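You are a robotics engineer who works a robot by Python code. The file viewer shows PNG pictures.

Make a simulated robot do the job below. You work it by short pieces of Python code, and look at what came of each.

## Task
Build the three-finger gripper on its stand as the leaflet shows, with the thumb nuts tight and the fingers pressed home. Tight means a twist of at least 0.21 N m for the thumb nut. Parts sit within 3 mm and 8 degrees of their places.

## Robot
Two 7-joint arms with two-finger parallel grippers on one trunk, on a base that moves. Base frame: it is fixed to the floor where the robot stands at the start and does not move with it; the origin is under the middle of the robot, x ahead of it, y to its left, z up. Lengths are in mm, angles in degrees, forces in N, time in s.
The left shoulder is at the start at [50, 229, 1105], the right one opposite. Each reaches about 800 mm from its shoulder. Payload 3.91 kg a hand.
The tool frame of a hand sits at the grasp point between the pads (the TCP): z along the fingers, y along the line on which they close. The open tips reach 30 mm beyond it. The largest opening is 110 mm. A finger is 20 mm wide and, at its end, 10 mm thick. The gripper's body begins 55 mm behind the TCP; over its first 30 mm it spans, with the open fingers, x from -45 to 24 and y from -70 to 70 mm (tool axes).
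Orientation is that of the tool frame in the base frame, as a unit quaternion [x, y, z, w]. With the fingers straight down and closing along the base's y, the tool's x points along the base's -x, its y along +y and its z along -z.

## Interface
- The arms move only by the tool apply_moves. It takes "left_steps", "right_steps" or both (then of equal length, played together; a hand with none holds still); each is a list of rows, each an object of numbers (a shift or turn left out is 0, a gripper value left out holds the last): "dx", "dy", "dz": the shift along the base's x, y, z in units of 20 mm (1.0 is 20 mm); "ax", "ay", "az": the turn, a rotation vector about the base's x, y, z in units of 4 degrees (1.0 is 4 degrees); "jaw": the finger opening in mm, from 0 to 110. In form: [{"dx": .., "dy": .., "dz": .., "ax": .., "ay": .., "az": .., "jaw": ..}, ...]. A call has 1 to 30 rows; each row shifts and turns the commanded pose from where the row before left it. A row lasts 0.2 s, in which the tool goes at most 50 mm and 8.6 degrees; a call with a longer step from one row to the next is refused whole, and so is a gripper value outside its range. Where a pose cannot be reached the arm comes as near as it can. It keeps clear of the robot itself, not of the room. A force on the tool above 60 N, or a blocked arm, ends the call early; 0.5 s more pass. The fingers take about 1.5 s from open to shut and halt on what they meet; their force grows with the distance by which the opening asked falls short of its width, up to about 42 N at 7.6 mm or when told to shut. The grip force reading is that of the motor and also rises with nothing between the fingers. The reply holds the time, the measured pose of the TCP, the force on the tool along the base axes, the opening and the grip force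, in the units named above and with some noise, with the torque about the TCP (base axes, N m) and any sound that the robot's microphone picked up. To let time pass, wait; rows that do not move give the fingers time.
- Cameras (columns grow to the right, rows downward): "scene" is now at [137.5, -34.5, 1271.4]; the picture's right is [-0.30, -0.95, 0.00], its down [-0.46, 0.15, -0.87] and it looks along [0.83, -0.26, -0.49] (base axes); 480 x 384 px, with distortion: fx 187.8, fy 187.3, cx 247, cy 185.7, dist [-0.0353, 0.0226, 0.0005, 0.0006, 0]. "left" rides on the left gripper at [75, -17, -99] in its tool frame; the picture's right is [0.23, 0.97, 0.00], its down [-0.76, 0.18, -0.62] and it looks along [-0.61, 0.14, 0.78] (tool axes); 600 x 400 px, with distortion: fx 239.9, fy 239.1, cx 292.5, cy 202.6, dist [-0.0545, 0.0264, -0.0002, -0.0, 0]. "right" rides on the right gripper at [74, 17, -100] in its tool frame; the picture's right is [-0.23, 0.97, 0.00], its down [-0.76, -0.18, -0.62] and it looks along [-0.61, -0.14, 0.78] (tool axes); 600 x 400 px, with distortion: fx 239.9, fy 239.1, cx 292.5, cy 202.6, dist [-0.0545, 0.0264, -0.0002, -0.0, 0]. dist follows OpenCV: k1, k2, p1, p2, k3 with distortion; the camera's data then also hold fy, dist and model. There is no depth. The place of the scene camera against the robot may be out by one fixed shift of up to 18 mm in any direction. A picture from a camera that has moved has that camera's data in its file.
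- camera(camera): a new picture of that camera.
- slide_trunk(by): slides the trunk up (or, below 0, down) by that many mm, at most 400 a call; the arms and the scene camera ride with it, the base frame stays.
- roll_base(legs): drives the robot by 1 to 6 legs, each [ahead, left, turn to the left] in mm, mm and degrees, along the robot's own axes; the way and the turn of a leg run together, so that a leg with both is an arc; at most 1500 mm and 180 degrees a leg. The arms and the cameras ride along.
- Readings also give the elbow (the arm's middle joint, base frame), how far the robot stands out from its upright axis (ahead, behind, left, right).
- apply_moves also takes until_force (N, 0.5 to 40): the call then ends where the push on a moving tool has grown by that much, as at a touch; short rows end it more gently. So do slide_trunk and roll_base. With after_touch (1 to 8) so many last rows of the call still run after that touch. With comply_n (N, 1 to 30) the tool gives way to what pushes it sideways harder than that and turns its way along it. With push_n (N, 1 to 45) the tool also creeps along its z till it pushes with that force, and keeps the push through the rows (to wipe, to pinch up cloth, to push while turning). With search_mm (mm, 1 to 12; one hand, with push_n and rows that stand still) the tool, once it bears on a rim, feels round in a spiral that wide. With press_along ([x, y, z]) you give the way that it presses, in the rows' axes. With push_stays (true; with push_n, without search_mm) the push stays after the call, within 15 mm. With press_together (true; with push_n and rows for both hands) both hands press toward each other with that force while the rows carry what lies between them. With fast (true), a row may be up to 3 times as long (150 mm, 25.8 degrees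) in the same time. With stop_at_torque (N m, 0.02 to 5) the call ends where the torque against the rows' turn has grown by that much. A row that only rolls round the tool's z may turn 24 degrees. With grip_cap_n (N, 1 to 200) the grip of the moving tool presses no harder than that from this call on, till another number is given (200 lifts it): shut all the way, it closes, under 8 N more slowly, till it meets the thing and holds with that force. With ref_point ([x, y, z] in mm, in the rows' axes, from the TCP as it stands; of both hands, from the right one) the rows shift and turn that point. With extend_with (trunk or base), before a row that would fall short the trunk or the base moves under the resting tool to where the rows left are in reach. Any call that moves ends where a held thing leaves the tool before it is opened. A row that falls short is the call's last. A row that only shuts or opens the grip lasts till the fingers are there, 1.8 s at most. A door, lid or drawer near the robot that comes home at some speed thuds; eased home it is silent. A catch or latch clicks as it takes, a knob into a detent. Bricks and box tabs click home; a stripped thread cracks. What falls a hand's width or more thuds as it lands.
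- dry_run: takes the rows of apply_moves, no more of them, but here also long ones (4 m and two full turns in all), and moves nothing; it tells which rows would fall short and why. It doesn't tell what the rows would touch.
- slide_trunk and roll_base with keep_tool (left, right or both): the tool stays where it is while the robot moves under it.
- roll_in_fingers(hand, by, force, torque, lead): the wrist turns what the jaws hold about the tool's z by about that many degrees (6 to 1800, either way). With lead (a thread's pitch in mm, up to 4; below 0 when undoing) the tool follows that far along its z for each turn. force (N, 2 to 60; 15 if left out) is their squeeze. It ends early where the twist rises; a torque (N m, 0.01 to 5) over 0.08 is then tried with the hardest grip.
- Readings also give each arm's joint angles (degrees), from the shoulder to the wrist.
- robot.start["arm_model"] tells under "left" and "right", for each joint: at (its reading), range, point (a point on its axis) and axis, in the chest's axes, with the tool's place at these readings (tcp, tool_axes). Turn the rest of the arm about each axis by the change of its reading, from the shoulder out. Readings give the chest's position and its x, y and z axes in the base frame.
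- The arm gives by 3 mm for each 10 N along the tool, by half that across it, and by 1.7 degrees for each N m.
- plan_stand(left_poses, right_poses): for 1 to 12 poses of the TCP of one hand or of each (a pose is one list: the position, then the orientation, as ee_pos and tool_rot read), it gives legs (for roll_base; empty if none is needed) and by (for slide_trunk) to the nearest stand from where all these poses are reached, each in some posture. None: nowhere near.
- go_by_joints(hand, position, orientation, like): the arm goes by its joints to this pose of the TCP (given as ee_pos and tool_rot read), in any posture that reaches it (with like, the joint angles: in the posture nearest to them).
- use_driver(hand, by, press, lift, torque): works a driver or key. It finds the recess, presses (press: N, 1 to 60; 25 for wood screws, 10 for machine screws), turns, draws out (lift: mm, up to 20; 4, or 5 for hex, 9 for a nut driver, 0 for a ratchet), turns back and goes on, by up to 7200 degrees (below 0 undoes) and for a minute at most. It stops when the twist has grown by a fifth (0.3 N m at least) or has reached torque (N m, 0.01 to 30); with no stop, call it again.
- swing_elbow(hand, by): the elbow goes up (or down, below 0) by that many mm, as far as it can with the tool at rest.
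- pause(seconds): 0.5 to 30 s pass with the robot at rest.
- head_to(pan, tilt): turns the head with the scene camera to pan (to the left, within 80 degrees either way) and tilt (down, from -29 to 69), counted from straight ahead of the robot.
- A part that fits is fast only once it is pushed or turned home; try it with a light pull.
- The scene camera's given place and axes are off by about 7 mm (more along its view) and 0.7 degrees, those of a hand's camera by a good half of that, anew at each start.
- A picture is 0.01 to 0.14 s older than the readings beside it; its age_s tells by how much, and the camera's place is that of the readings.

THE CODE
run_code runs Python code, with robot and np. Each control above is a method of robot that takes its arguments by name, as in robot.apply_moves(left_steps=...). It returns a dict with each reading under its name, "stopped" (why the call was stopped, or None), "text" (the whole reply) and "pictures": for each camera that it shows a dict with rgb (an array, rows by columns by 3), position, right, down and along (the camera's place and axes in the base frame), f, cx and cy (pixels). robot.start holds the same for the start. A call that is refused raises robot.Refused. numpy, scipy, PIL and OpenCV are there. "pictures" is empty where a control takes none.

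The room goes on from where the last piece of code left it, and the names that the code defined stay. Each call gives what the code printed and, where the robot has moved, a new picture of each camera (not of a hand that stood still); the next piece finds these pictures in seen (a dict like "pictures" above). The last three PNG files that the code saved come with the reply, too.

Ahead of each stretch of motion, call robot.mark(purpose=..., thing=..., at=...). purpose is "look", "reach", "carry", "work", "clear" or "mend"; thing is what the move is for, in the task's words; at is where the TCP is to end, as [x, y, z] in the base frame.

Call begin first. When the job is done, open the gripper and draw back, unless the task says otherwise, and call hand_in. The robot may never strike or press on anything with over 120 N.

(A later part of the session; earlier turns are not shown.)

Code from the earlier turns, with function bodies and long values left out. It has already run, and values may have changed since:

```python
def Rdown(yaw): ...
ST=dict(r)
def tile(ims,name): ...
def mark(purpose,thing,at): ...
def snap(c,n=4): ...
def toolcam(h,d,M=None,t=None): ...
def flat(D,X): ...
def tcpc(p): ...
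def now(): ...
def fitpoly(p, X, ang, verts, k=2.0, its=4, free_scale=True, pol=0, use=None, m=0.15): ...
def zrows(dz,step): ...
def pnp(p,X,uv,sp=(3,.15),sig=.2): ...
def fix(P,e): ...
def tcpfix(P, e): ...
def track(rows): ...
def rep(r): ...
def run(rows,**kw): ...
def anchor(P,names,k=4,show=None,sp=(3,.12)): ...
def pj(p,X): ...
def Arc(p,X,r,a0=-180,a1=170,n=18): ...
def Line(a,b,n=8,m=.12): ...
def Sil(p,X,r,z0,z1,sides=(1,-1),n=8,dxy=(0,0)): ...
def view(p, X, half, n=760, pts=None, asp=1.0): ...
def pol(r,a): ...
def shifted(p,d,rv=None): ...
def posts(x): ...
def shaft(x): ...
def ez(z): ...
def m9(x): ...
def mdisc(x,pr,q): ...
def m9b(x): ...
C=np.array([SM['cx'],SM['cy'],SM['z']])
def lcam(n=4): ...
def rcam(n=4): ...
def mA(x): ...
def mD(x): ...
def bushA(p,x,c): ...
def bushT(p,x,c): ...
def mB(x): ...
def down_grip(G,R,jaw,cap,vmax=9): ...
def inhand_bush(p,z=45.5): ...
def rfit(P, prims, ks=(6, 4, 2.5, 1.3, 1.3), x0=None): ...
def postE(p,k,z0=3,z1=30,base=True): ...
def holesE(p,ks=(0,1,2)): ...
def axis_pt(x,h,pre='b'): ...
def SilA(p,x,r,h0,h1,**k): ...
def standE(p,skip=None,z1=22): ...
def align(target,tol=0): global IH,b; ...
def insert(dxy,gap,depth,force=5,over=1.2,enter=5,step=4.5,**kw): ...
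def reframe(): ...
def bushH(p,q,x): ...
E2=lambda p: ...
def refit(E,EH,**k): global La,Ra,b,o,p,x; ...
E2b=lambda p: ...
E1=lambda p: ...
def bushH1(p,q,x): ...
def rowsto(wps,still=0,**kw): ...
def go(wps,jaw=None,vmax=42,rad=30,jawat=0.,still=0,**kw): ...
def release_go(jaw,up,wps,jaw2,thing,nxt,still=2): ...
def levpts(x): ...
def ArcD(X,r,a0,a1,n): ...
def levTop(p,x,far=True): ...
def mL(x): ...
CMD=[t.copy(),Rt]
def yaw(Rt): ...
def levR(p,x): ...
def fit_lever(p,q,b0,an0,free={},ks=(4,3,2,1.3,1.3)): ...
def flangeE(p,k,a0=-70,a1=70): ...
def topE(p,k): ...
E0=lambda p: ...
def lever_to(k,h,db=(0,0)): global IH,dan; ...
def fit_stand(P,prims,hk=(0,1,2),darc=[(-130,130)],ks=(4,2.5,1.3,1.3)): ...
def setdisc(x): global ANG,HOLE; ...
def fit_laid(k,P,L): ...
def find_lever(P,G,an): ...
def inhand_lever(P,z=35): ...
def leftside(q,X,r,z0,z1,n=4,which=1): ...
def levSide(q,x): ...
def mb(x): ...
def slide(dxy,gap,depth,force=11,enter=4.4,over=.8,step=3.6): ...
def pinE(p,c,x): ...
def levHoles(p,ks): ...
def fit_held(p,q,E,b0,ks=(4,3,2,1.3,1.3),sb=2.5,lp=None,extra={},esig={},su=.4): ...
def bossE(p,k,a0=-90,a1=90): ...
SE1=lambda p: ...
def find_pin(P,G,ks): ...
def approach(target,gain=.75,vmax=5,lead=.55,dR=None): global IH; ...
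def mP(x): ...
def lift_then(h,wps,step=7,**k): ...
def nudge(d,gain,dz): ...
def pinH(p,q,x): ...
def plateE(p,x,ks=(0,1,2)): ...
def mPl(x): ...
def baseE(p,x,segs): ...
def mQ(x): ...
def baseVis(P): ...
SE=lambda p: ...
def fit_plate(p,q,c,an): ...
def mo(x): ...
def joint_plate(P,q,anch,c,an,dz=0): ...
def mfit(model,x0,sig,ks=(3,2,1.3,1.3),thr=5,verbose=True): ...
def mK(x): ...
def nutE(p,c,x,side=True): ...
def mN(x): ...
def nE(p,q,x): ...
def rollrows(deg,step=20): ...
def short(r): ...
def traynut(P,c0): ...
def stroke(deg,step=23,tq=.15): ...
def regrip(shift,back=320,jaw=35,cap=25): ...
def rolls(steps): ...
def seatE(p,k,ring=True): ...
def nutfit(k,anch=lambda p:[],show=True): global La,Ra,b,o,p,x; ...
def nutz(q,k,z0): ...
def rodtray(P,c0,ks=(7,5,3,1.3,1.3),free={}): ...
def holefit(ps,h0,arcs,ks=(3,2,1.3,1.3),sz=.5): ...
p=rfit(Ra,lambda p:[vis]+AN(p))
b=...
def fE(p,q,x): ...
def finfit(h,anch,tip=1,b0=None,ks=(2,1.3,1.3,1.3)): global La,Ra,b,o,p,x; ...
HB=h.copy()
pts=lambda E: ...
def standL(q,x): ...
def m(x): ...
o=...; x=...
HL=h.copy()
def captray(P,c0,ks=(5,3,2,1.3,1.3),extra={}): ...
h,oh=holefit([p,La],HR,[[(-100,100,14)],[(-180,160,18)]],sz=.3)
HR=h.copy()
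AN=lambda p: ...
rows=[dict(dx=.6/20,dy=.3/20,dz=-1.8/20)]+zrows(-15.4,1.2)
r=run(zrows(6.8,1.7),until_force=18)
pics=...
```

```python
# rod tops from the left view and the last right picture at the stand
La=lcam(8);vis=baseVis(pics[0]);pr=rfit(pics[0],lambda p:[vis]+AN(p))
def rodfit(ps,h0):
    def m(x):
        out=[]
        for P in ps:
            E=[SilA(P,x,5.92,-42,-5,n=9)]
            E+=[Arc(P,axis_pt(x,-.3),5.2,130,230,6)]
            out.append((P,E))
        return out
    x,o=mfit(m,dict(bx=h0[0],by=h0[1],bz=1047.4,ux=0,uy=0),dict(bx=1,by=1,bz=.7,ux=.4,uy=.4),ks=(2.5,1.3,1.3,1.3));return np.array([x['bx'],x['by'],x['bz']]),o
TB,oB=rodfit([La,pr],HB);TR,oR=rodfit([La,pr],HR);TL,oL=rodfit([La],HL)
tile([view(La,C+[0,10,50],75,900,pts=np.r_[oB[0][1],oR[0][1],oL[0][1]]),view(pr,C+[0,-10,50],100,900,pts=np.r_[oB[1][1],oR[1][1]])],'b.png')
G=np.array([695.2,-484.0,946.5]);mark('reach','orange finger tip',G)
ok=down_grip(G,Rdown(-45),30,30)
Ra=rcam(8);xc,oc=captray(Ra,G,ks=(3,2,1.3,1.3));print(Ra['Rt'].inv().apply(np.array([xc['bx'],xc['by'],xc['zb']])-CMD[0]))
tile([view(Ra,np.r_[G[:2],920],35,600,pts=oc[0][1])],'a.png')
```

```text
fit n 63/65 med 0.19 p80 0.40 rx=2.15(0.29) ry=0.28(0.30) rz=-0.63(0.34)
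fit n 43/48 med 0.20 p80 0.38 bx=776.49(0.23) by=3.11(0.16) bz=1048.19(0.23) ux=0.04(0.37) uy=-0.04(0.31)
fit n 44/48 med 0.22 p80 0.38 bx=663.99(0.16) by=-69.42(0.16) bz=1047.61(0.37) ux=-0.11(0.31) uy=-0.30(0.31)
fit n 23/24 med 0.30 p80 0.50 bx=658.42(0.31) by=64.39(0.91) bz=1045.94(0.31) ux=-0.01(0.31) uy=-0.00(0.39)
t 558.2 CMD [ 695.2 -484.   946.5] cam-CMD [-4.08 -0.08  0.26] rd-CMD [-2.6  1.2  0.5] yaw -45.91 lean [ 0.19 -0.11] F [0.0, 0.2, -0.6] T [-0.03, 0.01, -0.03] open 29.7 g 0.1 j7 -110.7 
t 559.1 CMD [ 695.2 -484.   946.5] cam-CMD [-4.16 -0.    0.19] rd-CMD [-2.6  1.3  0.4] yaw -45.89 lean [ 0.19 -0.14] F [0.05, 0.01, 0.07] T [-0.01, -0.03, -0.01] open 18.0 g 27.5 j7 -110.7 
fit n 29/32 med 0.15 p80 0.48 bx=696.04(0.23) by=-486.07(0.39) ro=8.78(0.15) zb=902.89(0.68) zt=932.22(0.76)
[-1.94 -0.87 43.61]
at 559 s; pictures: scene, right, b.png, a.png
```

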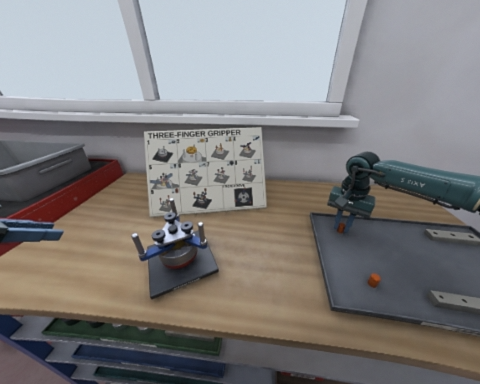

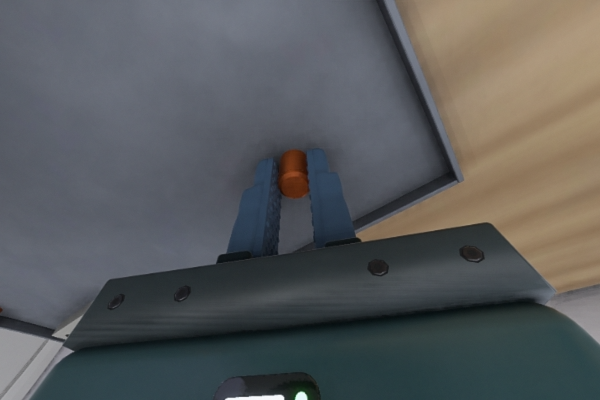

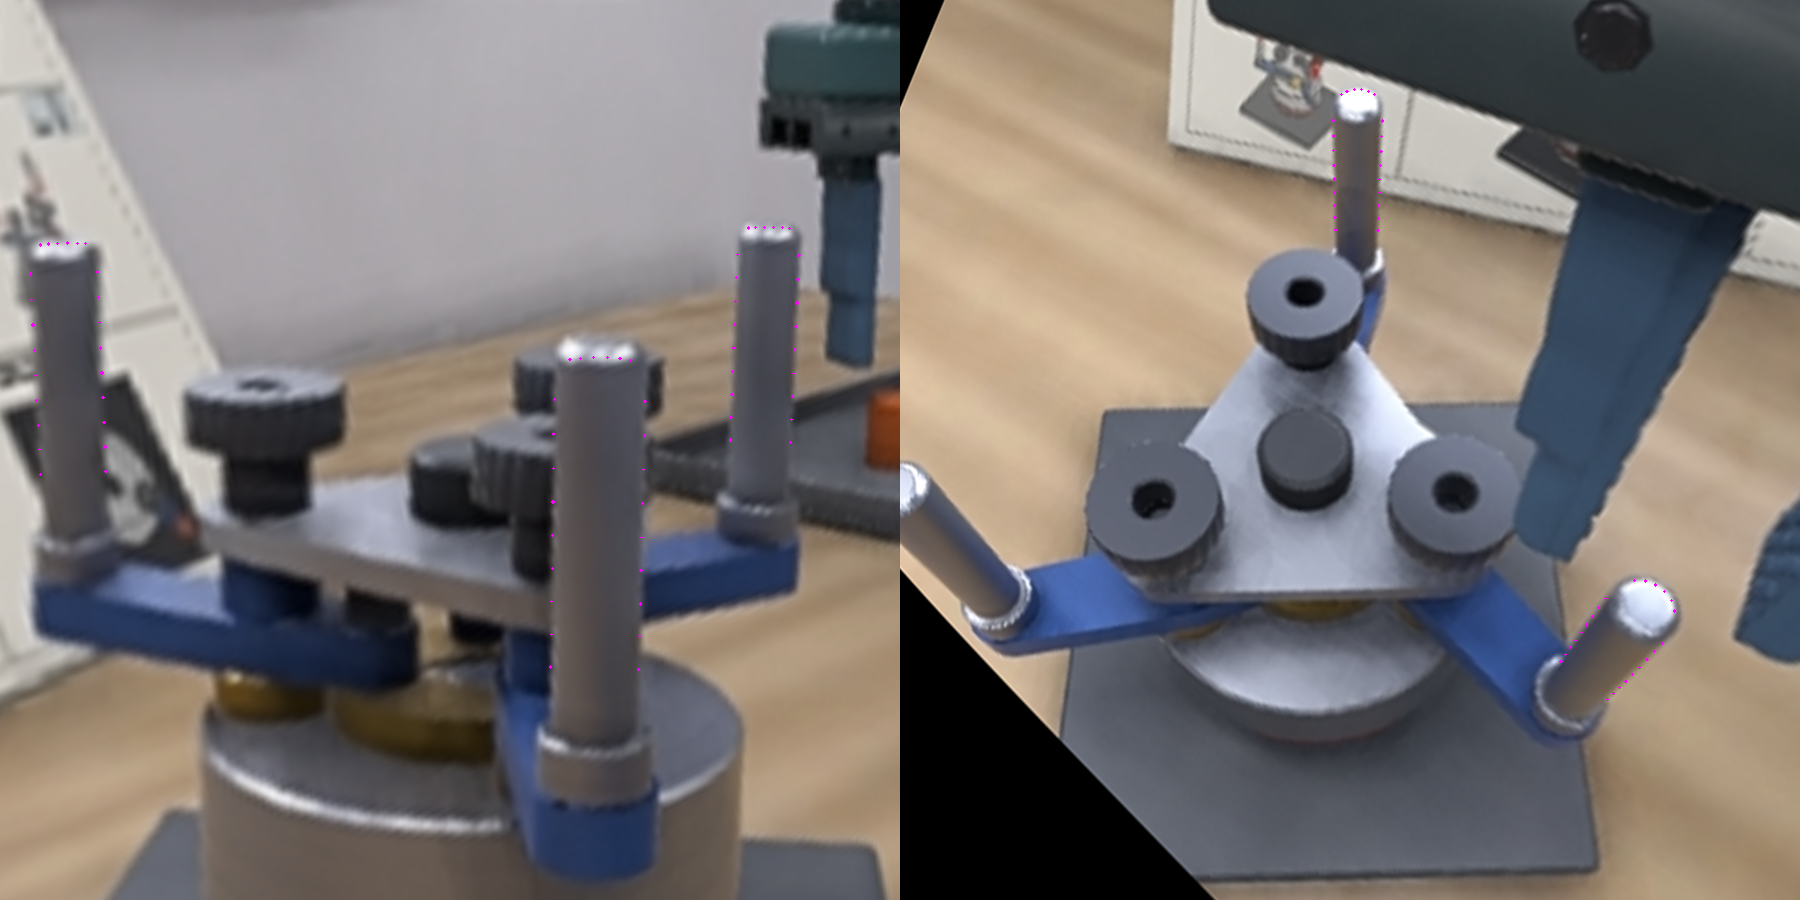

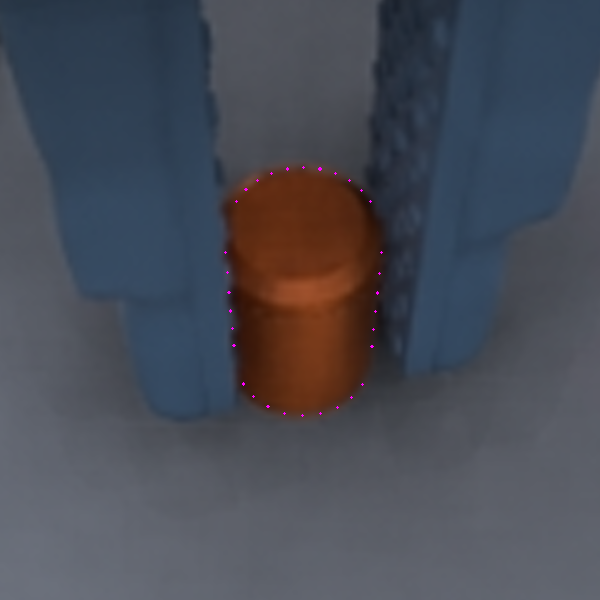

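```python
ZT=1047.9;TB[2]=TR[2]=TL[2]=ZT;TL[:2]=[658.6,63.6]
IH=np.array([-1.9,-.6,43.6]);Rw=Rdown(-10);T=TB+ez(10)-Rw.apply(IH)
mark('carry','orange finger tip',T-ez(30))
lift_then(14,[(CMD[0]+[5,20,85],Rdown(-41)),(np.array([768,-110,1135.]),Rdown(-16)),(T+ez(20),Rdown(-11)),(T,Rw)],rad=40,still=2)
CX=dict(ro=9.25,H=28.5,ch=1.6)
def cE(p,q,x):
    R=[Arc(p,axis_pt(x,x['H']-x['ch']*.4),x['ro']-x['ch']*.5,125,235,11),Arc(p,axis_pt(x,0.2),x['ro']-.1,-55,55,9),Arc(p,axis_pt(x,x['H']-x['ch']),x['ro'],-50,50,7)]
    L=[SilA(q,x,x['ro'],1.5,8,n=5),Arc(q,axis_pt(x,0.2),x['ro']-.1,-65,65,11)]
    return R,L
def capfit(top,anch,ks=(3,2,1.3,1.3),b0=None,es=dict(H=.4)):
    global Ra,La,p,b,x,o
    Ra=rcam(8);La=lcam(8);vis=baseVis(Ra)
    p=rfit(Ra,lambda p:[vis]+anch(p))
    b,x,o=fit_held(p,La,cE,p['t']+p['Rt'].apply(IH) if b0 is None else b0,ks=ks,sb=1.5,extra=CX,esig=es,su=.5)
    print('cap - rod top',b-top)
    tile([view(La,top+ez(5),35,760,pts=np.r_[o[1][1],Sil(La,top,5.92,ZT-30,ZT-2)[0]]),view(p,top+ez(0),55,760,pts=np.r_[o[0][1],p['pts']])],'a.png')
AN=lambda p:seatE(p,0,False)+seatE(p,2,False)
capfit(TB,AN,ks=(4,3,2,1.3,1.3),es=dict(H=1,ro=.3,ch=.5))
```

```text
t 563.2 CMD [ 774.73    4.03 1101.5 ] cam-CMD [-2.02  1.16  1.29] rd-CMD [-1.43  1.07  0.7 ] yaw -11.09 lean [-0.14 -0.11] F [0.42, -0.2, -0.04] T [0.03, 0.01, -0.02] open 18.0 g 28.2 j7 -125.9 
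fit n 55/55 med 0.12 p80 0.30 rx=-2.12(0.31) ry=-0.32(0.29) rz=0.04(0.33)
fit n 48/48 med 0.17 p80 0.30 bx=775.40(0.17) by=2.29(0.19) bz=1057.40(0.21) ux=0.14(0.45) uy=0.00(0.37) H=29.21(0.58) ro=9.41(0.09) ch=1.48(0.43)
in tool [-2.73 -0.4  44.38] tcp-CMD [-1.97 -0.71  0.27]
cap - rod top [-1.09 -0.82  9.5 ]
at 563 s; pictures: scene, right, a.png
```

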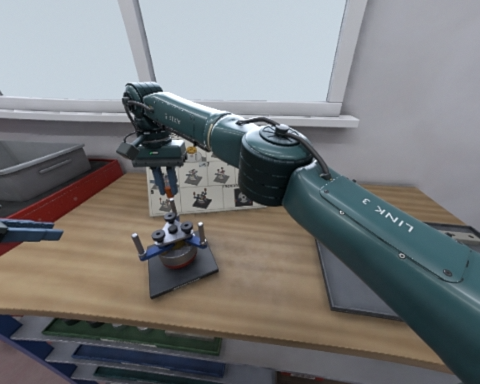

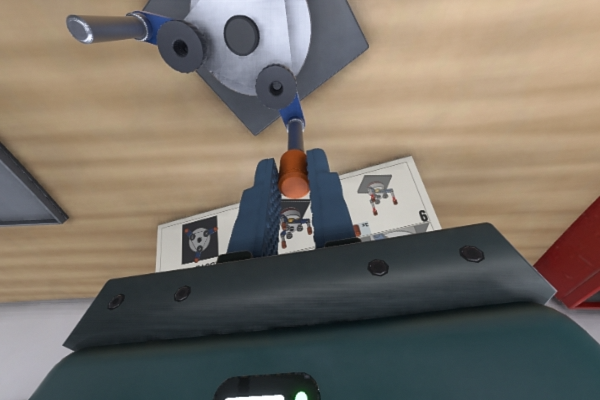

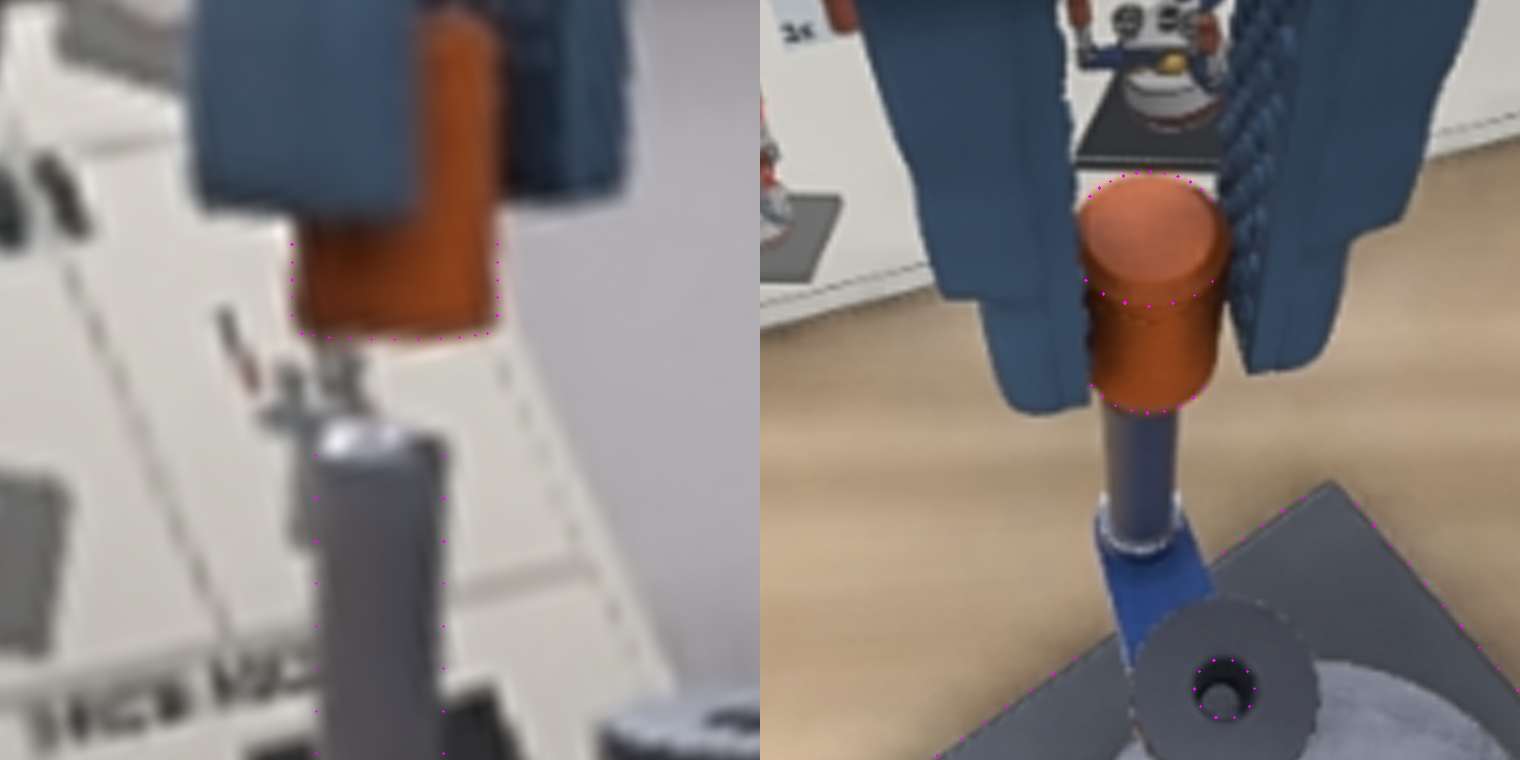

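```python
CX=dict(ro=9.4,H=29.2,ch=1.5)
def rodnow(top,zr=(-48,-16)):
    def m(x): return [(p,[SilA(p,x,5.92,*zr,n=9)]),(La,[SilA(La,x,5.92,-36,-4,n=9)])]
    x,o=mfit(m,dict(bx=top[0],by=top[1],bz=ZT,ux=0,uy=0),dict(bx=1,by=1,ux=.25,uy=.25),ks=(2,1.3,1.3));t=np.array([x['bx'],x['by'],ZT]);print('rod',t,'cap-rod',b-t);return t
TB=rodnow(TB);assert np.linalg.norm((b-TB)[:2])<2.5
approach(TB+ez(2.8),vmax=3.5)
capfit(TB,AN);rodnow(TB,(-48,-20))
```

```text
fit n 34/36 med 0.09 p80 0.21 bx=776.69(0.27) by=2.90(0.20) ux=-0.01(0.24) uy=0.04(0.22)
rod [ 776.69    2.9  1047.9 ] cap-rod [-1.28 -0.62  9.5 ]
t 564.2 CMD [ 774.04    3.94 1095.08] cam-CMD [-0.6   0.71 -0.05] rd-CMD [-2.34  0.76  1.12] yaw -11.12 lean [-0.11 -0.11] F [-0.1, 0.8, -0.8] T [0.02, 0.0, 0.0] open 18.0 g 28.0 j7 -124.9 
fit n 54/54 med 0.10 p80 0.26 rx=-1.78(0.29) ry=0.50(0.30) rz=-0.45(0.31)
fit n 47/48 med 0.12 p80 0.32 bx=775.13(0.15) by=2.96(0.17) bz=1050.39(0.25) ux=0.00(0.39) uy=0.08(0.35) H=29.11(0.29)
in tool [-2.81 -0.42 44.46] tcp-CMD [-1.64  0.1  -0.23]
cap - rod top [-1.56  0.06  2.49]
fit n 34/36 med 0.10 p80 0.30 bx=776.57(0.28) by=2.93(0.22) ux=-0.06(0.24) uy=-0.03(0.23)
rod [ 776.57    2.93 1047.9 ] cap-rod [-1.44  0.03  2.49]
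at 564 s; pictures: scene, right, a.png
```

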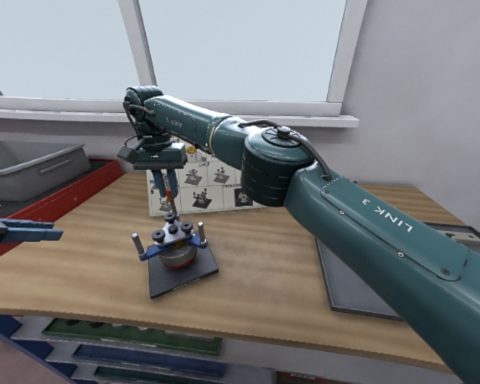

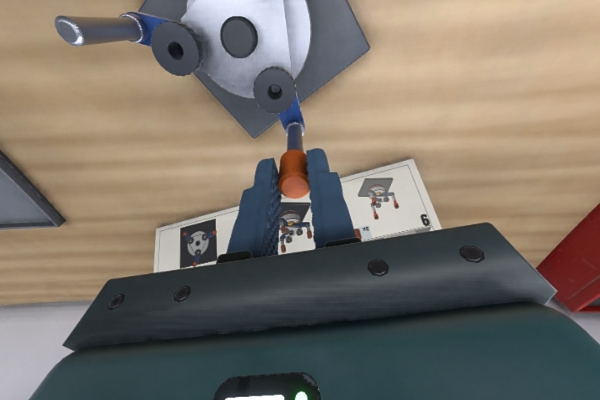

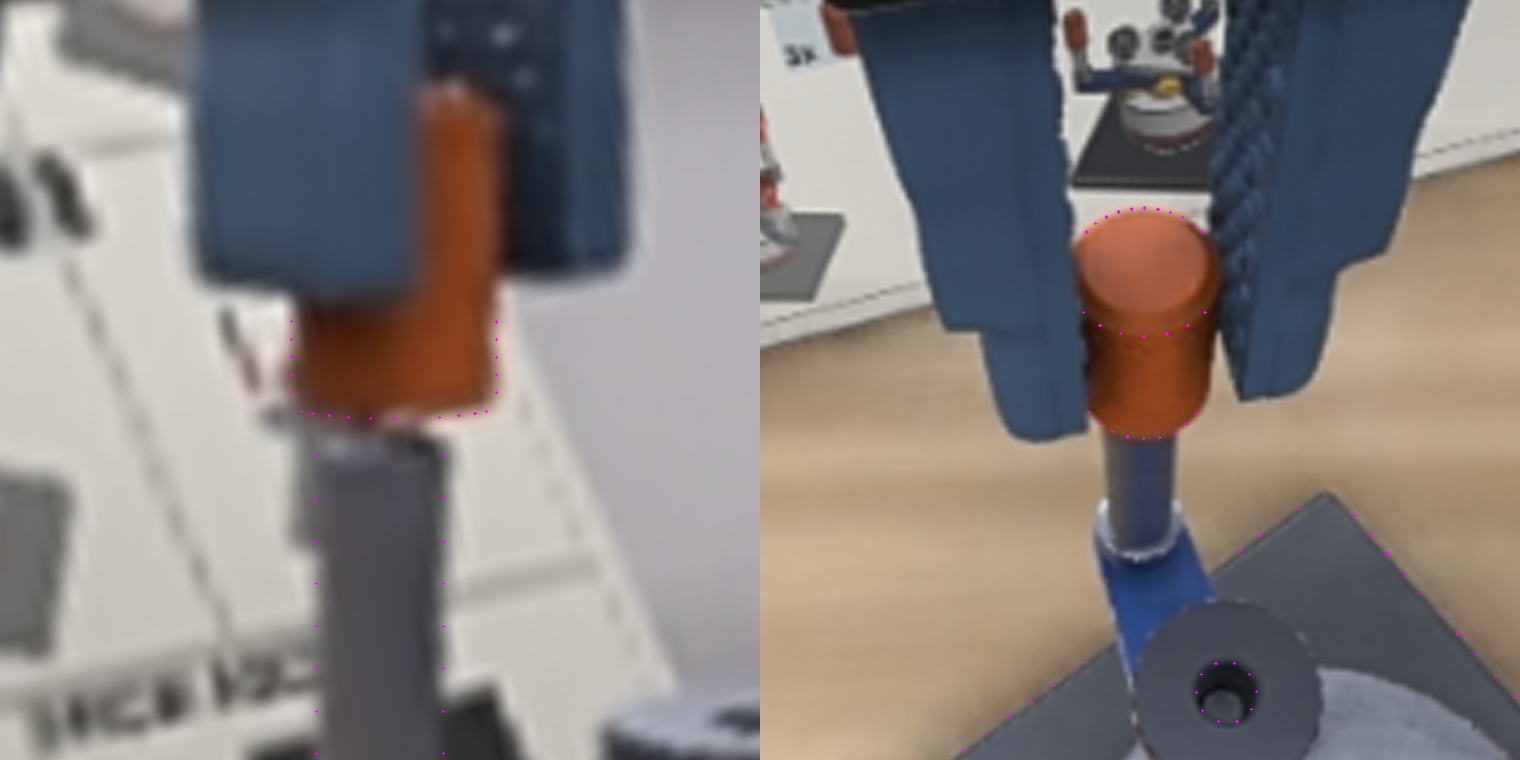

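```python
mark('work','orange finger tip',CMD[0]-ez(26))
rows=[dict(dx=1.1/20,dy=0,dz=-1.2/20)]+zrows(-6,1.2)+zrows(-10,2.5)+zrows(-15,1.4)
r=run(rows,until_force=11,comply_n=2);print(r['stopped']);zc=CMD[0][2]
CMD[0][2]=now()[0][2]-.3
capfit(TB,AN,ks=(4,3,2,1.3,1.3))
```

```text
t 569.1 CMD [ 775.14    3.94 1062.88] cam-CMD [-0.64  0.71  6.14] rd-CMD [-0.14  0.96  7.12] yaw -11.17 lean [ 0.17 -0.02] F [0.2, -0.2, 1.7] T [0.01, 0.02, 0.0] open 18.0 g 26.9 j7 -122.8 ['heard: pop', "stopped in row 21 (right hand): the force on the tool changed by as much as was asked; the commanded pose now lies on the row's line, as far along as the tool got"]
stopped in row 21 (right hand): the force on the tool changed by as much as was asked; the commanded pose now lies on the row's line, as far along as the tool got
fit n 54/54 med 0.10 p80 0.45 rx=-0.17(0.25) ry=0.24(0.29) rz=-0.28(0.28)
fit n 46/48 med 0.12 p80 0.20 bx=777.89(0.15) by=2.68(0.17) bz=1023.98(0.24) ux=0.14(0.39) uy=0.09(0.35) H=29.36(0.29)
in tool [-2.82 -0.52 44.64] tcp-CMD [-0.09 -0.13 -0.11]
cap - rod top [  1.2   -0.22 -23.92]
at 569 s; pictures: scene, right, a.png
```

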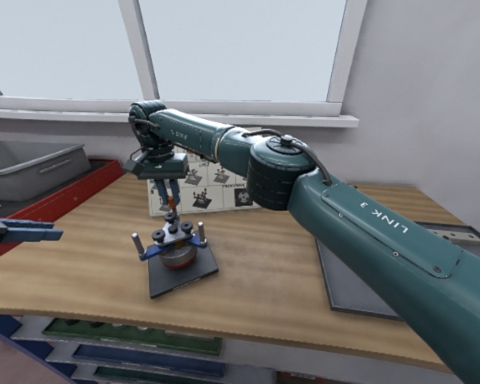

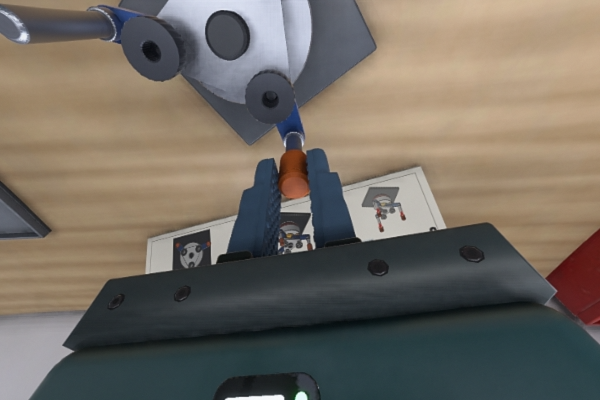

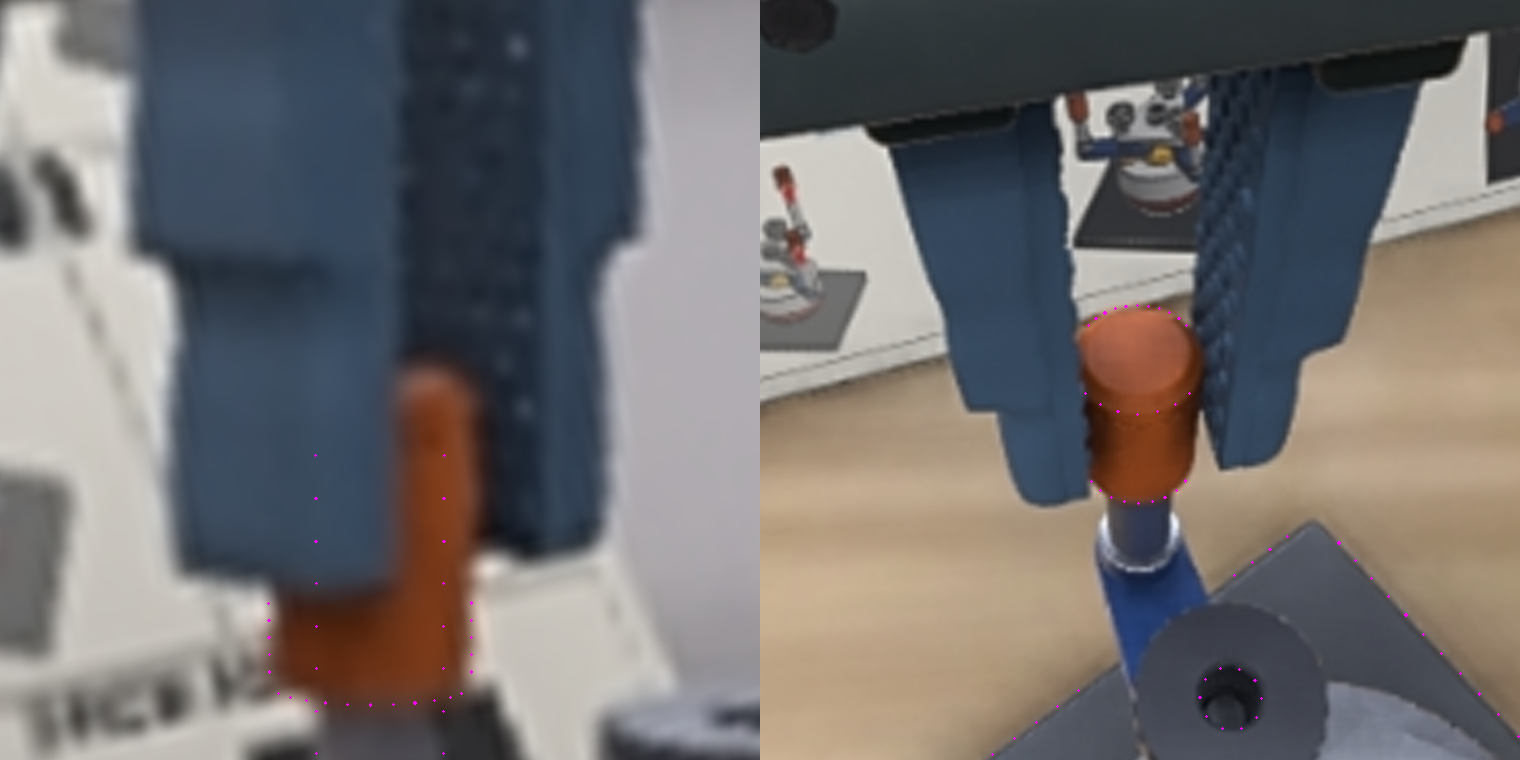

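```python
r=run(zrows(2.4,1.2),until_force=12)
if r['right_contact_force'][2]<-1.5:
    H=np.array([523.,-449.,978.])
    wps=[(np.array([715,-105,1100.]),Rdown(-16)),(H+[8,12,25],Rdown(-38)),(H,Rdown(-40))]
    pics=release_go(30,34,wps,36,'orange finger tip','orange finger tip')
    Ra=rcam(8);print(ST['right_joint angles'])
    xc,oc=captray(Ra,H,ks=(7,5,3,1.3,1.3))
    tile([view(pics[1],HB+ez(35),50,600),view(pics[0],HB+ez(35),70,600),view(Ra,np.r_[H[:2],915],40,600,pts=oc[0][1])],'a.png')
```

```text
t 569.9 CMD [ 775.14    3.94 1071.11] cam-CMD [ 1.5  -0.56 -0.08] rd-CMD [1.06 0.86 0.49] yaw -11.18 lean [ 0.25 -0.06] F [-0.5, -0.3, -0.1] T [0.01, -0.01, 0.05] open 18.0 g 28.1 j7 -123.1
at 570 s; pictures: scene
```

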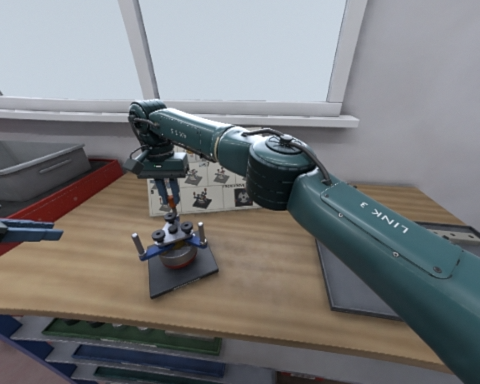

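```python
Lprev=La;capfit(TB,AN,ks=(3,2,1.3,1.3))
tile([view(Lprev,HB+ez(28),42,700),view(La,HB+ez(28),42,700)],'a.png')
```

```text
fit n 53/55 med 0.10 p80 0.41 rx=0.73(0.28) ry=0.05(0.29) rz=-0.79(0.31)
fit n 43/48 med 0.12 p80 0.25 bx=778.63(0.16) by=2.56(0.17) bz=1025.99(0.26) ux=-0.00(0.39) uy=0.10(0.36) H=29.22(0.28)
in tool [-2.69 -0.55 44.45] tcp-CMD [ 0.76 -0.25 -0.68]
cap - rod top [  1.94  -0.34 -21.91]
at 570 s; pictures: a.png
```

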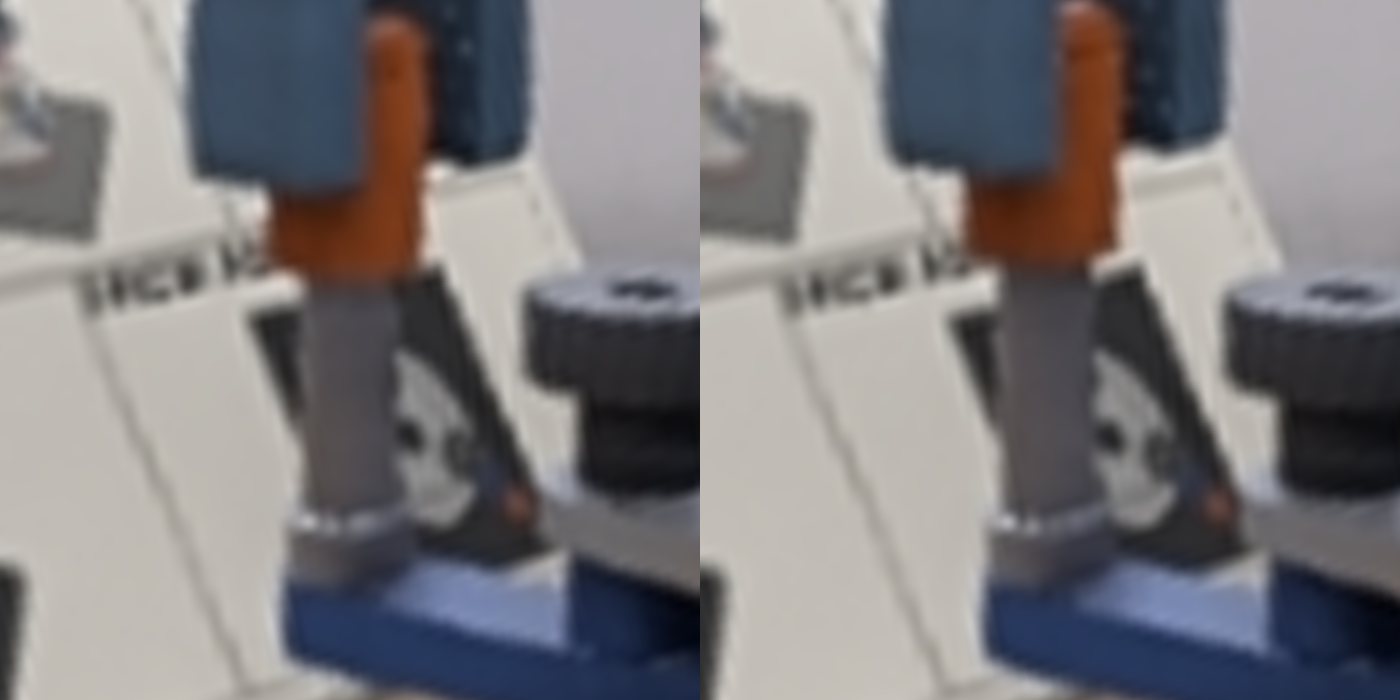

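```python
mark('mend','orange finger tip',CMD[0]-ez(3))
z0=ST['right_ee_pos'][2]
r=run([dict(dx=-.6/20,dz=-1/20)]+zrows(-7.5,.95),until_force=22,comply_n=3);print(r['stopped'],z0-r['right_ee_pos'][2]);zc=CMD[0][2]
CMD[0][2]=now()[0][2]-.3
Lprev=La;capfit(TB,AN,ks=(3,2,1.3,1.3))
tile([view(Lprev,HB+ez(28),42,700),view(La,HB+ez(28),42,700)],'a.png')
```

```text
t 571.8 CMD [ 774.54    3.94 1062.61] cam-CMD [-1.12  0.5   6.81] rd-CMD [-0.64  0.06  7.69] yaw -11.43 lean [0.49 0.15] F [1.9, 0.2, 11.3] T [0.01, 0.03, 0.02] open 18.0 g 28.1 j7 -122.2 ['heard: snap']
None 1.2999999999999545
fit n 53/54 med 0.13 p80 0.34 rx=-0.23(0.29) ry=-0.12(0.27) rz=-0.86(0.28)
fit n 48/48 med 0.11 p80 0.30 bx=777.80(0.15) by=2.38(0.17) bz=1023.45(0.23) ux=0.01(0.40) uy=-0.07(0.36) H=29.29(0.28)
in tool [-3.05 -0.53 45.08] tcp-CMD [-0.04 -0.47 -0.62]
cap - rod top [  1.11  -0.52 -24.45]
at 572 s; pictures: scene, a.png
```

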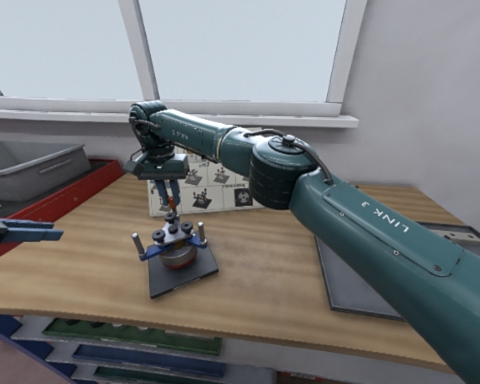

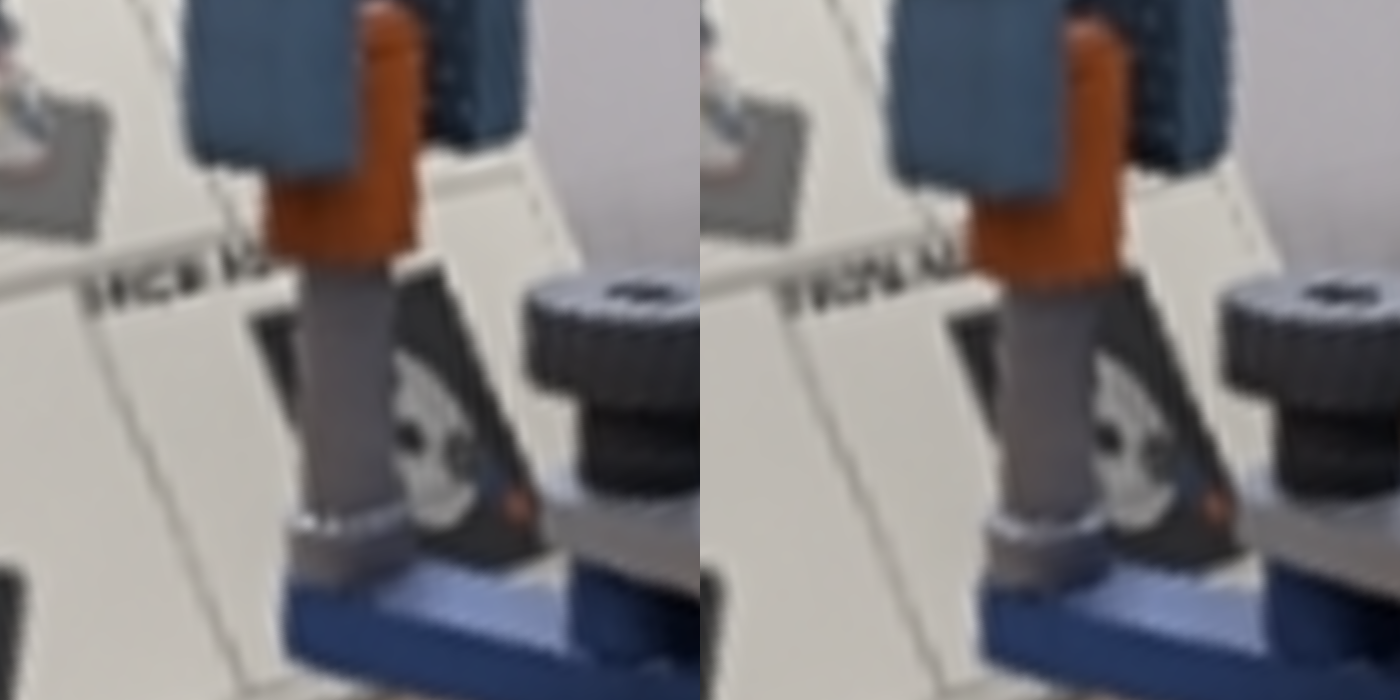

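```python
CMD[0][2]=zc;mark('work','orange finger tip',CMD[0]+ez(7))
r=run(zrows(6.2,1.6)+[dict(dz=0.)]*2)
if r['right_mean force'][2]>-1.5: r=run(zrows(1.4,.7)+[dict(dz=0.)]*2)
Lprev=La;capfit(TB,AN,ks=(3,2,1.3,1.3))
tile([view(Lprev,HB+ez(28),42,700),view(La,HB+ez(28),42,700)],'a.png')
```

```text
t 573.1 CMD [ 774.54    3.94 1068.81] cam-CMD [-1.32 -0.1  -0.31] rd-CMD [-0.64  0.06  1.79] yaw -11.17 lean [ 0.29 -0.09] F [-0.25, 0.4, 0.36] T [-0.04, 0.03, -0.05] open 18.0 g 28.0 j7 -122.5 
t 574.0 CMD [ 774.54    3.94 1070.21] cam-CMD [-1.09  1.79 -0.05] rd-CMD [-0.84  1.36  0.39] yaw -11.24 lean [ 0.28 -0.04] F [0.02, -0.1, -0.35] T [0.0, 0.0, -0.01] open 18.0 g 27.7 j7 -122.8 ['heard: pop']
fit n 52/54 med 0.10 p80 0.35 rx=-0.19(0.28) ry=1.15(0.31) rz=-0.60(0.28)
fit n 48/48 med 0.11 p80 0.39 bx=777.40(0.15) by=3.57(0.18) bz=1024.90(0.25) ux=0.09(0.39) uy=0.06(0.36) H=29.36(0.28)
in tool [-2.9  -0.59 44.89] tcp-CMD [-0.1   0.84 -0.44]
cap - rod top [  0.71   0.66 -23.  ]
at 574 s; pictures: scene, a.png
```

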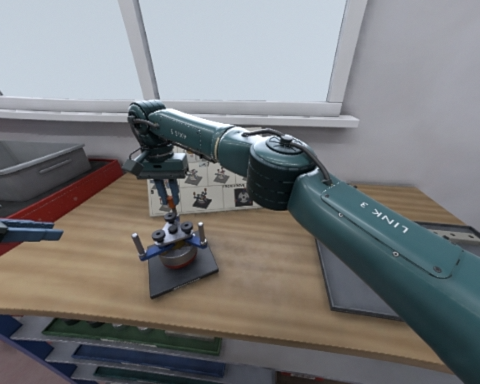

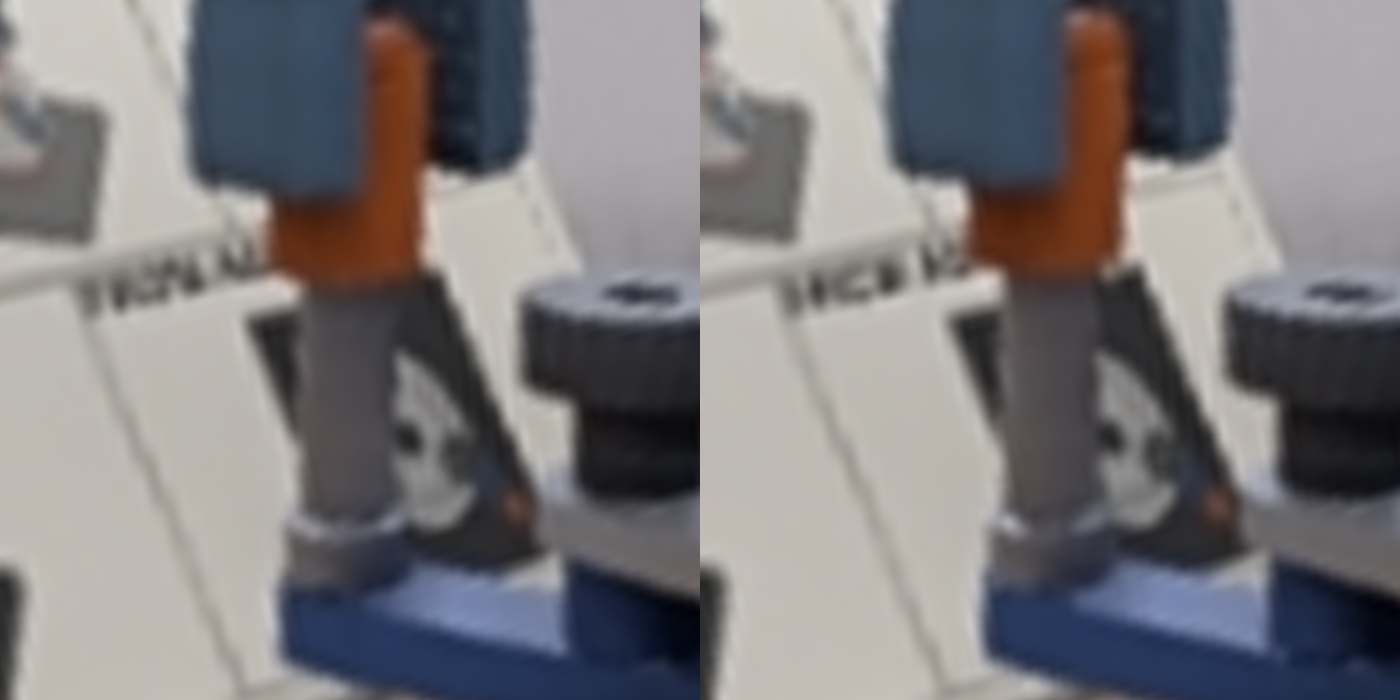

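```python
mark('work','orange finger tip',CMD[0]-ez(3))
r=run([dict(dx=-.3/20,dy=-.3/20,dz=-1.1/20)]+zrows(-5.5,1.1),until_force=25)
if not r['stopped'] and 'snap' in r['text']:
    mark('clear','orange finger tip',CMD[0]+ez(38))
    r=run([dict(jaw=30)])
    Lprev=La;La=lcam(8);Ra=rcam(8)
    tile([view(Lprev,HB+ez(35),42,700),view(La,HB+ez(35),42,700)],'a.png')
```

```text
t 575.4 CMD [ 774.24    3.64 1063.61] cam-CMD [0.7  0.13 4.72] rd-CMD [0.06 0.86 5.79] yaw -11.16 lean [ 0.59 -0.02] F [1.4, 0.5, 9.2] T [-0.01, -0.03, -0.03] open 18.0 g 27.5 j7 -122.1 ['heard: snap']
t 576.4 CMD [ 774.24    3.64 1063.61] cam-CMD [1.27 0.04 4.43] rd-CMD [ 1.36 -1.14  6.39] yaw -11.17 lean [0.52 0.17] F [-0.34, 0.25, 0.46] T [0.02, 0.0, -0.03] open 30.4 g 0.1 j7 -122.0
at 576 s; pictures: scene, right, a.png
```

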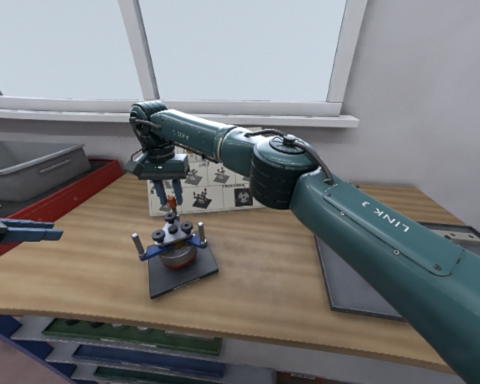

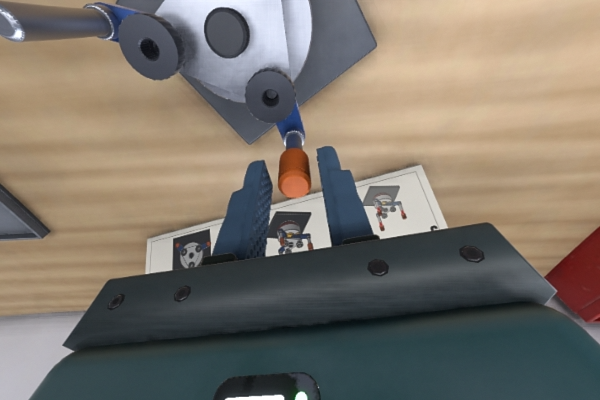

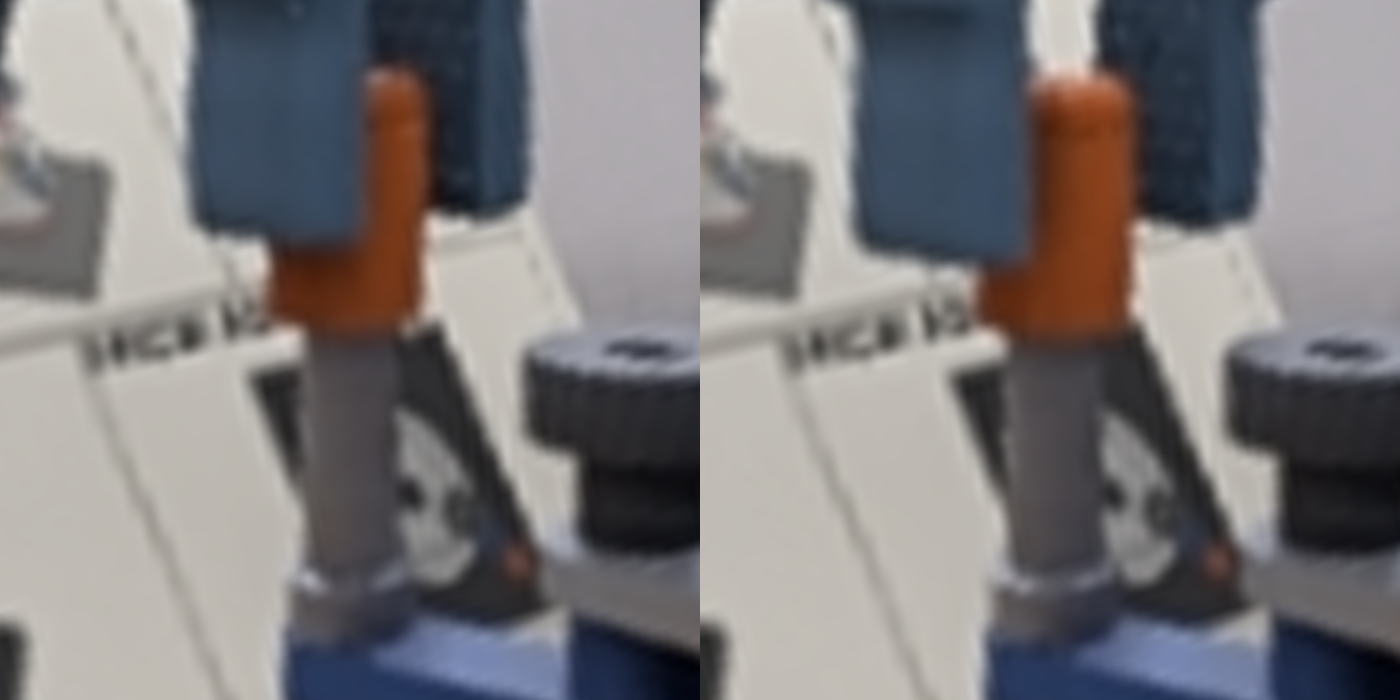

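```python
reframe();H=np.array([523.,-449.,978.])
wps=[(CMD[0]+ez(38),None),(np.array([715,-105,1105.]),Rdown(-16)),(H+[8,12,25],Rdown(-38)),(H,Rdown(-40))]
rows=zrows(22,11);track(rows);rows2=rowsto(wps,jaw=36,rad=25,still=2,jawat=.3);track(zrows(-22,11));rows=rows+rows2
d=robot.dry_run(right_steps=rows)['text'];assert 'every row' in d,d
mark('reach','orange finger tip',H-ez(31));run(rows)
Ra=rcam(8);La=lcam(8);print(ST['right_joint angles'])
xc,oc=captray(Ra,H,ks=(7,5,3,1.3,1.3))
tile([view(La,C+[0,10,50],75,800),view(Ra,np.r_[H[:2],915],40,600,pts=oc[0][1])],'a.png')
```

```text
t 580.6 CMD [ 523. -449.  978.] cam-CMD [-2.74  1.96 -5.42] rd-CMD [-3.5  1.5 -4.9] yaw -41.08 lean [ 0.14 -0.34] F [-0.05, 0.21, -0.1] T [-0.03, 0.0, 0.0] open 36.3 g 0.1 j7 -100.6 
[84.3, 95.5, -85.7, 131.3, -91.0, 88.8, -100.6]
fit n 32/32 med 0.11 p80 0.24 bx=528.59(0.26) by=-450.08(0.30) ro=9.68(0.15) zb=902.89(0.68) zt=932.65(0.84)
at 581 s; pictures: scene, right, a.png
```

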